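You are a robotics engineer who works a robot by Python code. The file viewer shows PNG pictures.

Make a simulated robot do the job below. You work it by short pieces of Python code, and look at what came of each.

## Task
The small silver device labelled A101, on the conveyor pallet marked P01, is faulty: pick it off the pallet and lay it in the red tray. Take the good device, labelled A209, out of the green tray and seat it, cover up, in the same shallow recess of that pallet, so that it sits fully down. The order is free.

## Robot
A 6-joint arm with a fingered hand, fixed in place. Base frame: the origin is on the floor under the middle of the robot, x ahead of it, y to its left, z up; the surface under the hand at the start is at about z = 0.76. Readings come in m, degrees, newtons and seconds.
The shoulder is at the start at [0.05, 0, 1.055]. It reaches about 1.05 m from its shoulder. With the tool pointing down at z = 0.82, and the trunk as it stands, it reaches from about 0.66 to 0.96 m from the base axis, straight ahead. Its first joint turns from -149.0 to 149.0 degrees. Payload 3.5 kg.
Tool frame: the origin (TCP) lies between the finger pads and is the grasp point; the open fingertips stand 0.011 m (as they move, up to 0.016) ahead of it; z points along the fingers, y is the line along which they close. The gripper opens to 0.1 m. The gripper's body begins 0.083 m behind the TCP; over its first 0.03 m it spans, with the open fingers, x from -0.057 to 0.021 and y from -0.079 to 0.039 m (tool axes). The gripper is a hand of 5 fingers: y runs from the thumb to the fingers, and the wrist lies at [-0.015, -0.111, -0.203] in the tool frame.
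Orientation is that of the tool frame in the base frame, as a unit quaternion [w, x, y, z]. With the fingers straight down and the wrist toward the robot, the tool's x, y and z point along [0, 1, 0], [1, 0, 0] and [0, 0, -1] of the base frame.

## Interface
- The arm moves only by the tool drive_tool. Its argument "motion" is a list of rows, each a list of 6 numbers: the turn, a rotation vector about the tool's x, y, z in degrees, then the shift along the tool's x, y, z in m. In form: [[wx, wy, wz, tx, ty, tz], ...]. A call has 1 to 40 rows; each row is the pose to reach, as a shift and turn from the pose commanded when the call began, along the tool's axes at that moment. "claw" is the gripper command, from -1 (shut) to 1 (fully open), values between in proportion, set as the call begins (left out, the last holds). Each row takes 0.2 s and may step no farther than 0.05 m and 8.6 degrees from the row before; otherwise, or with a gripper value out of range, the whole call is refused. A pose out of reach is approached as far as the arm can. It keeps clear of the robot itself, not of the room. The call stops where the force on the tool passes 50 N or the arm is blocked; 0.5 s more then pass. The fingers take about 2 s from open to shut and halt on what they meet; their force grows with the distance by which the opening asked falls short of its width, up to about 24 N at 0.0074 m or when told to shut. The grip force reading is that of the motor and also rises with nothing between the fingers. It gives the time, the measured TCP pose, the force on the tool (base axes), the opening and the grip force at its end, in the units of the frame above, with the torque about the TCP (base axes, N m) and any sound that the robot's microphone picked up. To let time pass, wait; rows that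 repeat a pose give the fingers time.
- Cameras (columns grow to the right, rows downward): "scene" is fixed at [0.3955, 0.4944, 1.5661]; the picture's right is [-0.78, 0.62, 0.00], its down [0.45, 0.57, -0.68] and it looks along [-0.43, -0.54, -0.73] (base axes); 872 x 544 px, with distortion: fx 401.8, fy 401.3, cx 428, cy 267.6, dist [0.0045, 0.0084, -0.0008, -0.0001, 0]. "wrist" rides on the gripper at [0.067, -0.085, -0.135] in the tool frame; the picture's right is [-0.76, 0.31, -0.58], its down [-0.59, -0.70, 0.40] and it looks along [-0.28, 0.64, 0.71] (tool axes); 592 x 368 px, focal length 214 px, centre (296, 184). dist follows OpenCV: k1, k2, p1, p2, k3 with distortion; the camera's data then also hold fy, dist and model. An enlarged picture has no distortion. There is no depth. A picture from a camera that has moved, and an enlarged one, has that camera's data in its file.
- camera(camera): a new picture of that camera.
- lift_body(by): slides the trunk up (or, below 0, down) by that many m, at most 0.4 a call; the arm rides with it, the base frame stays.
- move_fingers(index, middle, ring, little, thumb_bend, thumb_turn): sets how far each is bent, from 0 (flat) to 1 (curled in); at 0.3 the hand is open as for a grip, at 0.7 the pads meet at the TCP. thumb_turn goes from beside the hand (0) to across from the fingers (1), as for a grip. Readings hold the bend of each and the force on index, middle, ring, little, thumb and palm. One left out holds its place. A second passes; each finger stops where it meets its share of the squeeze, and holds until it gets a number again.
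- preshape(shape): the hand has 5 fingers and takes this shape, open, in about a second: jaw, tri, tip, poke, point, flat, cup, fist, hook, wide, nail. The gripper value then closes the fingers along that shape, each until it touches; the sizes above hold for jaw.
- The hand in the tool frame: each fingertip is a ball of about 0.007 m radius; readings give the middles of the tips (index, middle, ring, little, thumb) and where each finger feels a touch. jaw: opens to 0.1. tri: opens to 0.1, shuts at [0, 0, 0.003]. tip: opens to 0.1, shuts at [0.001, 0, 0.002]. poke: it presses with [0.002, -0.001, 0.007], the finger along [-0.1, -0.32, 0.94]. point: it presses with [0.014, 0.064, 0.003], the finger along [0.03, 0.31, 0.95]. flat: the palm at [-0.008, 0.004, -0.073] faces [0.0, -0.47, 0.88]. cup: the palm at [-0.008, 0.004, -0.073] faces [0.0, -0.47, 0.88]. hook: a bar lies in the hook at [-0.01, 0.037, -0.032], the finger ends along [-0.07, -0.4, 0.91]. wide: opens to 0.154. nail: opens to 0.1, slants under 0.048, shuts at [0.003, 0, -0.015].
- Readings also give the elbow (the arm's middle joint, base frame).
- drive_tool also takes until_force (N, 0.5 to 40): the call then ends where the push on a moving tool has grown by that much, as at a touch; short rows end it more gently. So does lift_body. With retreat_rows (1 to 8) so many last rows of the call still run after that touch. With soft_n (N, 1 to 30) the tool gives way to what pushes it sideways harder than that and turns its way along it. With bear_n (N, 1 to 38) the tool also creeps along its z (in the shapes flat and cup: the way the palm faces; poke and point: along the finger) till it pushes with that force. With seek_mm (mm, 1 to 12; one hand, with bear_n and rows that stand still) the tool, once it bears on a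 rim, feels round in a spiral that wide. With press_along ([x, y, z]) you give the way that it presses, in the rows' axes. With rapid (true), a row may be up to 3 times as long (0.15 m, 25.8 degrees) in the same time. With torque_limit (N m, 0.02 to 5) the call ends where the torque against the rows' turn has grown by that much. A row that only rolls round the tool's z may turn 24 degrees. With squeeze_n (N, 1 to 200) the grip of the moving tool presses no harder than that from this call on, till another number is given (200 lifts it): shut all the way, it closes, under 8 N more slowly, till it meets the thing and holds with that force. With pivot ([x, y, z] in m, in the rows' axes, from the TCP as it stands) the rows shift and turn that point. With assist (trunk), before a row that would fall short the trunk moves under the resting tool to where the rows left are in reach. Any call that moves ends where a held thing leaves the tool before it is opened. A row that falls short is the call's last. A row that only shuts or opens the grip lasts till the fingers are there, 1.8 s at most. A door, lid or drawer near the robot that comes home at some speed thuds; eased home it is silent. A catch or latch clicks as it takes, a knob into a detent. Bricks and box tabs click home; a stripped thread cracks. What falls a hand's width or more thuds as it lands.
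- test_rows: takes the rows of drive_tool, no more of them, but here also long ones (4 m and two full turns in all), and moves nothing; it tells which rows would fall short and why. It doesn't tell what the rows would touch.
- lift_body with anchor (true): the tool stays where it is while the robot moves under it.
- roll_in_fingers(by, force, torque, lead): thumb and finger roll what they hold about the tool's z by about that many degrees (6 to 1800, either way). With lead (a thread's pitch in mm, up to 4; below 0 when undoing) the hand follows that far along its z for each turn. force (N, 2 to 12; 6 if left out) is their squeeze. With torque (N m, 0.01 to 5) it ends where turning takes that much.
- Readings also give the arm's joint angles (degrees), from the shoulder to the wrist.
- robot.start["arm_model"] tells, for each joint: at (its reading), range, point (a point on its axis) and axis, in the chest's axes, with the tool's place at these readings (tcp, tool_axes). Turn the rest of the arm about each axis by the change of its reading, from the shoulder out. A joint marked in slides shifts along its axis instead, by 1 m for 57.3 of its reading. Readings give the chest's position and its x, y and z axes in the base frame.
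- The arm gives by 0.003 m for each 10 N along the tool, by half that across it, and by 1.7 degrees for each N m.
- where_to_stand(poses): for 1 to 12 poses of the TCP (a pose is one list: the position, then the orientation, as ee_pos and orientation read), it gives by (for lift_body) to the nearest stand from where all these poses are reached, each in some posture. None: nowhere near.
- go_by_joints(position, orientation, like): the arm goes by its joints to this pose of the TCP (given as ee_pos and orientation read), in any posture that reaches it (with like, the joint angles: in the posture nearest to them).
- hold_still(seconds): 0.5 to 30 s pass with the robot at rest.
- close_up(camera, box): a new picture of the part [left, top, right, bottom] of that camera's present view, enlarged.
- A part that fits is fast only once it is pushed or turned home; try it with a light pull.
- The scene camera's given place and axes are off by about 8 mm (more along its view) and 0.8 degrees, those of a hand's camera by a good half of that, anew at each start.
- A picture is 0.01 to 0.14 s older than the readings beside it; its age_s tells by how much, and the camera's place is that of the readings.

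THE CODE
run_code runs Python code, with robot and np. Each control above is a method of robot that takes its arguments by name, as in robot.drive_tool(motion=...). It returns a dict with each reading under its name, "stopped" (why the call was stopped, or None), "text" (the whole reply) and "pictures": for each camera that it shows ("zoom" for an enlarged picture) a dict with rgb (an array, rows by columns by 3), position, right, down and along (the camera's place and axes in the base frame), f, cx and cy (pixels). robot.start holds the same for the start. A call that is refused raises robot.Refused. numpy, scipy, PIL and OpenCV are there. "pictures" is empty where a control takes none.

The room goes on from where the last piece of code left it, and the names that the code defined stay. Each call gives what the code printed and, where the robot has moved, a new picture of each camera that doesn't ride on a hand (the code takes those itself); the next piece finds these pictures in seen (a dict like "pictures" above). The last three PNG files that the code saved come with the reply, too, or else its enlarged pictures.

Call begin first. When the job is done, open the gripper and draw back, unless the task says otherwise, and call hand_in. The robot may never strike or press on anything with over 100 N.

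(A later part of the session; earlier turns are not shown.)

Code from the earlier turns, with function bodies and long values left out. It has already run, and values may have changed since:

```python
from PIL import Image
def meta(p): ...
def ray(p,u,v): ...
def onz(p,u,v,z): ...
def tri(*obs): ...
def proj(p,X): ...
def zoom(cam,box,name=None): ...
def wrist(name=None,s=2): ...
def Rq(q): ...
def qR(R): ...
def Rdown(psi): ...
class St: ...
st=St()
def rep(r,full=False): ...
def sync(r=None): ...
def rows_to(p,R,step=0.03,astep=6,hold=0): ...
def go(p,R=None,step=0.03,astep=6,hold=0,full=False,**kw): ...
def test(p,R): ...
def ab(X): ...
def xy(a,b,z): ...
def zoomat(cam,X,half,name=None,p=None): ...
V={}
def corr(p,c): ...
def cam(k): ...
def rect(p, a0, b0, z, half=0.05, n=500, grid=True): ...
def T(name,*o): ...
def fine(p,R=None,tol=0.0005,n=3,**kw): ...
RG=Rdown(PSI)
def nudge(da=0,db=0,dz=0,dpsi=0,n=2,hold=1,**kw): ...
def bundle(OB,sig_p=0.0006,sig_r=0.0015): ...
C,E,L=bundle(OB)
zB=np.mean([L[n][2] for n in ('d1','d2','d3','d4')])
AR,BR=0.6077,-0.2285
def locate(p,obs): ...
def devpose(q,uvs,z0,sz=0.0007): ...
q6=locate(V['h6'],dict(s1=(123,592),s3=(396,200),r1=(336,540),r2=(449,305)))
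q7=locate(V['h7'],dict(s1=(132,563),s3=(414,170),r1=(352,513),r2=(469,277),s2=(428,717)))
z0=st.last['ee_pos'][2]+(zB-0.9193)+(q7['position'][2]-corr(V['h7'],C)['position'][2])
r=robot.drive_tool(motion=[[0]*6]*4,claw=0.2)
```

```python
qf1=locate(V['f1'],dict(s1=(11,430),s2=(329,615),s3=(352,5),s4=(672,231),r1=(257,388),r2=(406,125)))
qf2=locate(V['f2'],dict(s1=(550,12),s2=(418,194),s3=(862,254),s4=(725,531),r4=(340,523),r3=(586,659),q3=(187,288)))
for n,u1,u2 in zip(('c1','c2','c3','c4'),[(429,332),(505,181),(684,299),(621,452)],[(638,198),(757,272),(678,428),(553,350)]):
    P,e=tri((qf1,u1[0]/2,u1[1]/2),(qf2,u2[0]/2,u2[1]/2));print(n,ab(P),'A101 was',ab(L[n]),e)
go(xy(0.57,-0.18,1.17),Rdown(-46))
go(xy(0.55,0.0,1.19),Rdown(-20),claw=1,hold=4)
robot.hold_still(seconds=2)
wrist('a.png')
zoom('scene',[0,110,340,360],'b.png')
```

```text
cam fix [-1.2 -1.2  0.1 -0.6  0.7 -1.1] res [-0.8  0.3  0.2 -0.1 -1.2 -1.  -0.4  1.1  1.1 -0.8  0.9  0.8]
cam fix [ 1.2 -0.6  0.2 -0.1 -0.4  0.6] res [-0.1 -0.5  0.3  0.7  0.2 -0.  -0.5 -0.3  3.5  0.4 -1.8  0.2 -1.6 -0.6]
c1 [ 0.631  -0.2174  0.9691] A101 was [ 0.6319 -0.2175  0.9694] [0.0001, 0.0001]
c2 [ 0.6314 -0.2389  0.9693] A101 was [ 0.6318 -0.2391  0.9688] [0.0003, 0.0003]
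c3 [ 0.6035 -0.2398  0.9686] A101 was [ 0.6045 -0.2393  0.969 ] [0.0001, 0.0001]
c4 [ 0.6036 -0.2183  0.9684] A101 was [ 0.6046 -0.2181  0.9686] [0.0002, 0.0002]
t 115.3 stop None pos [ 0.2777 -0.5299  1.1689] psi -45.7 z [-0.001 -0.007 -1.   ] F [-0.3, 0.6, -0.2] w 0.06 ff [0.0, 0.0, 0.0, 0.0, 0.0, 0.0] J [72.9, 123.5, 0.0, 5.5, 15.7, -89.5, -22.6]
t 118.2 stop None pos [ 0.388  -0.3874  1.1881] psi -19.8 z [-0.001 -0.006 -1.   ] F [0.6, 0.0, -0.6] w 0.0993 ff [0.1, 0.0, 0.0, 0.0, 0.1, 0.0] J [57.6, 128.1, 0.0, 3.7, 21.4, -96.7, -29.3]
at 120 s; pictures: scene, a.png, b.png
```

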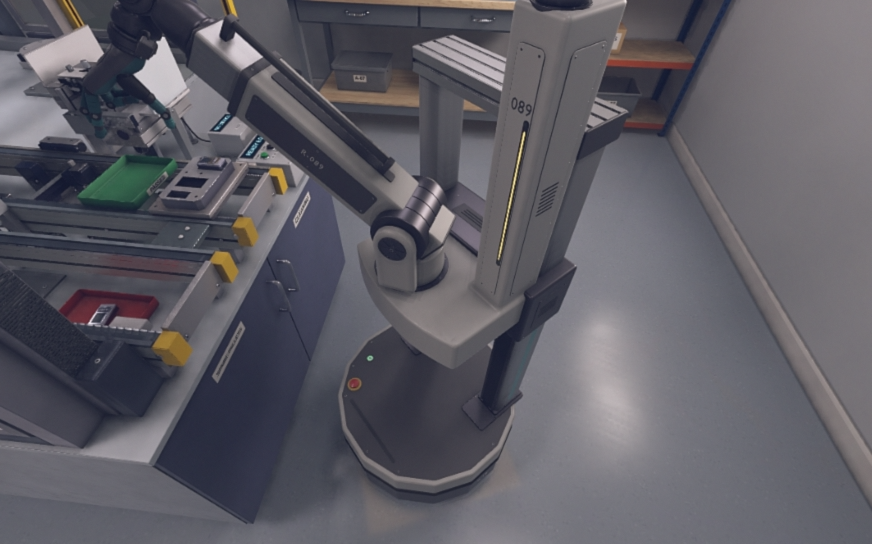

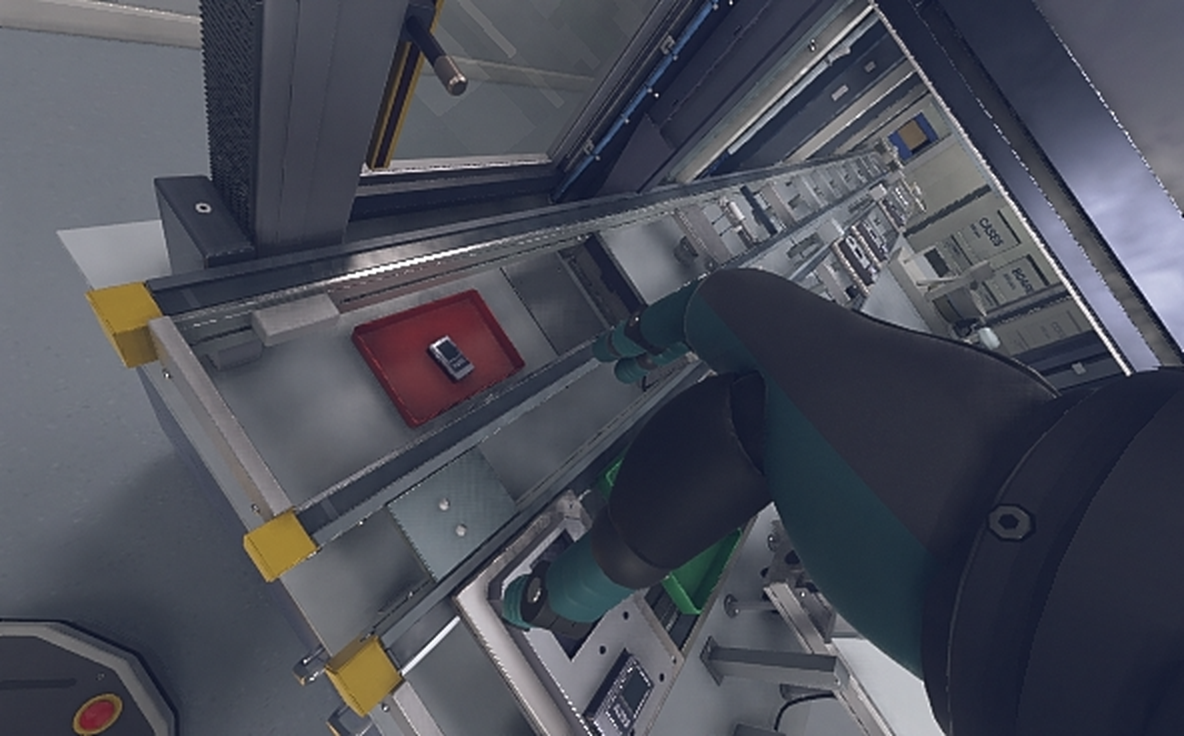

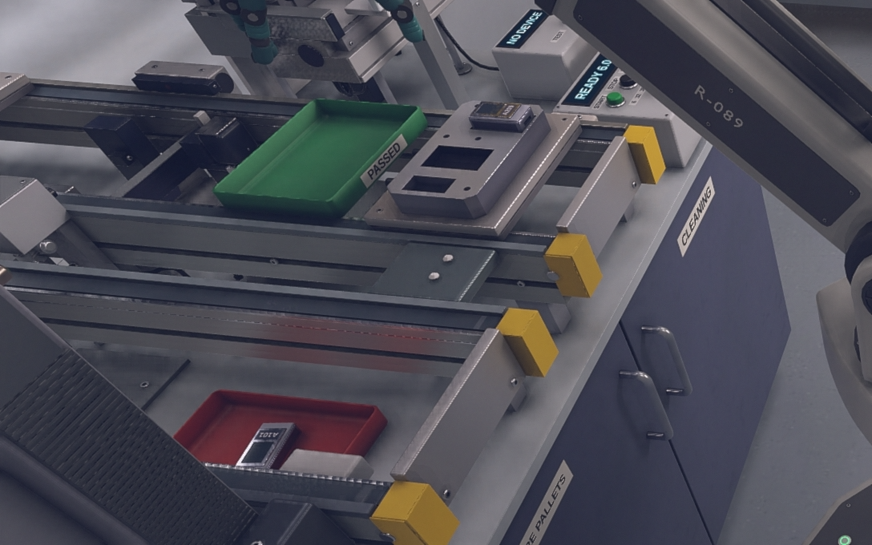

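Request:
hand_in()

```text
Handed in.
```

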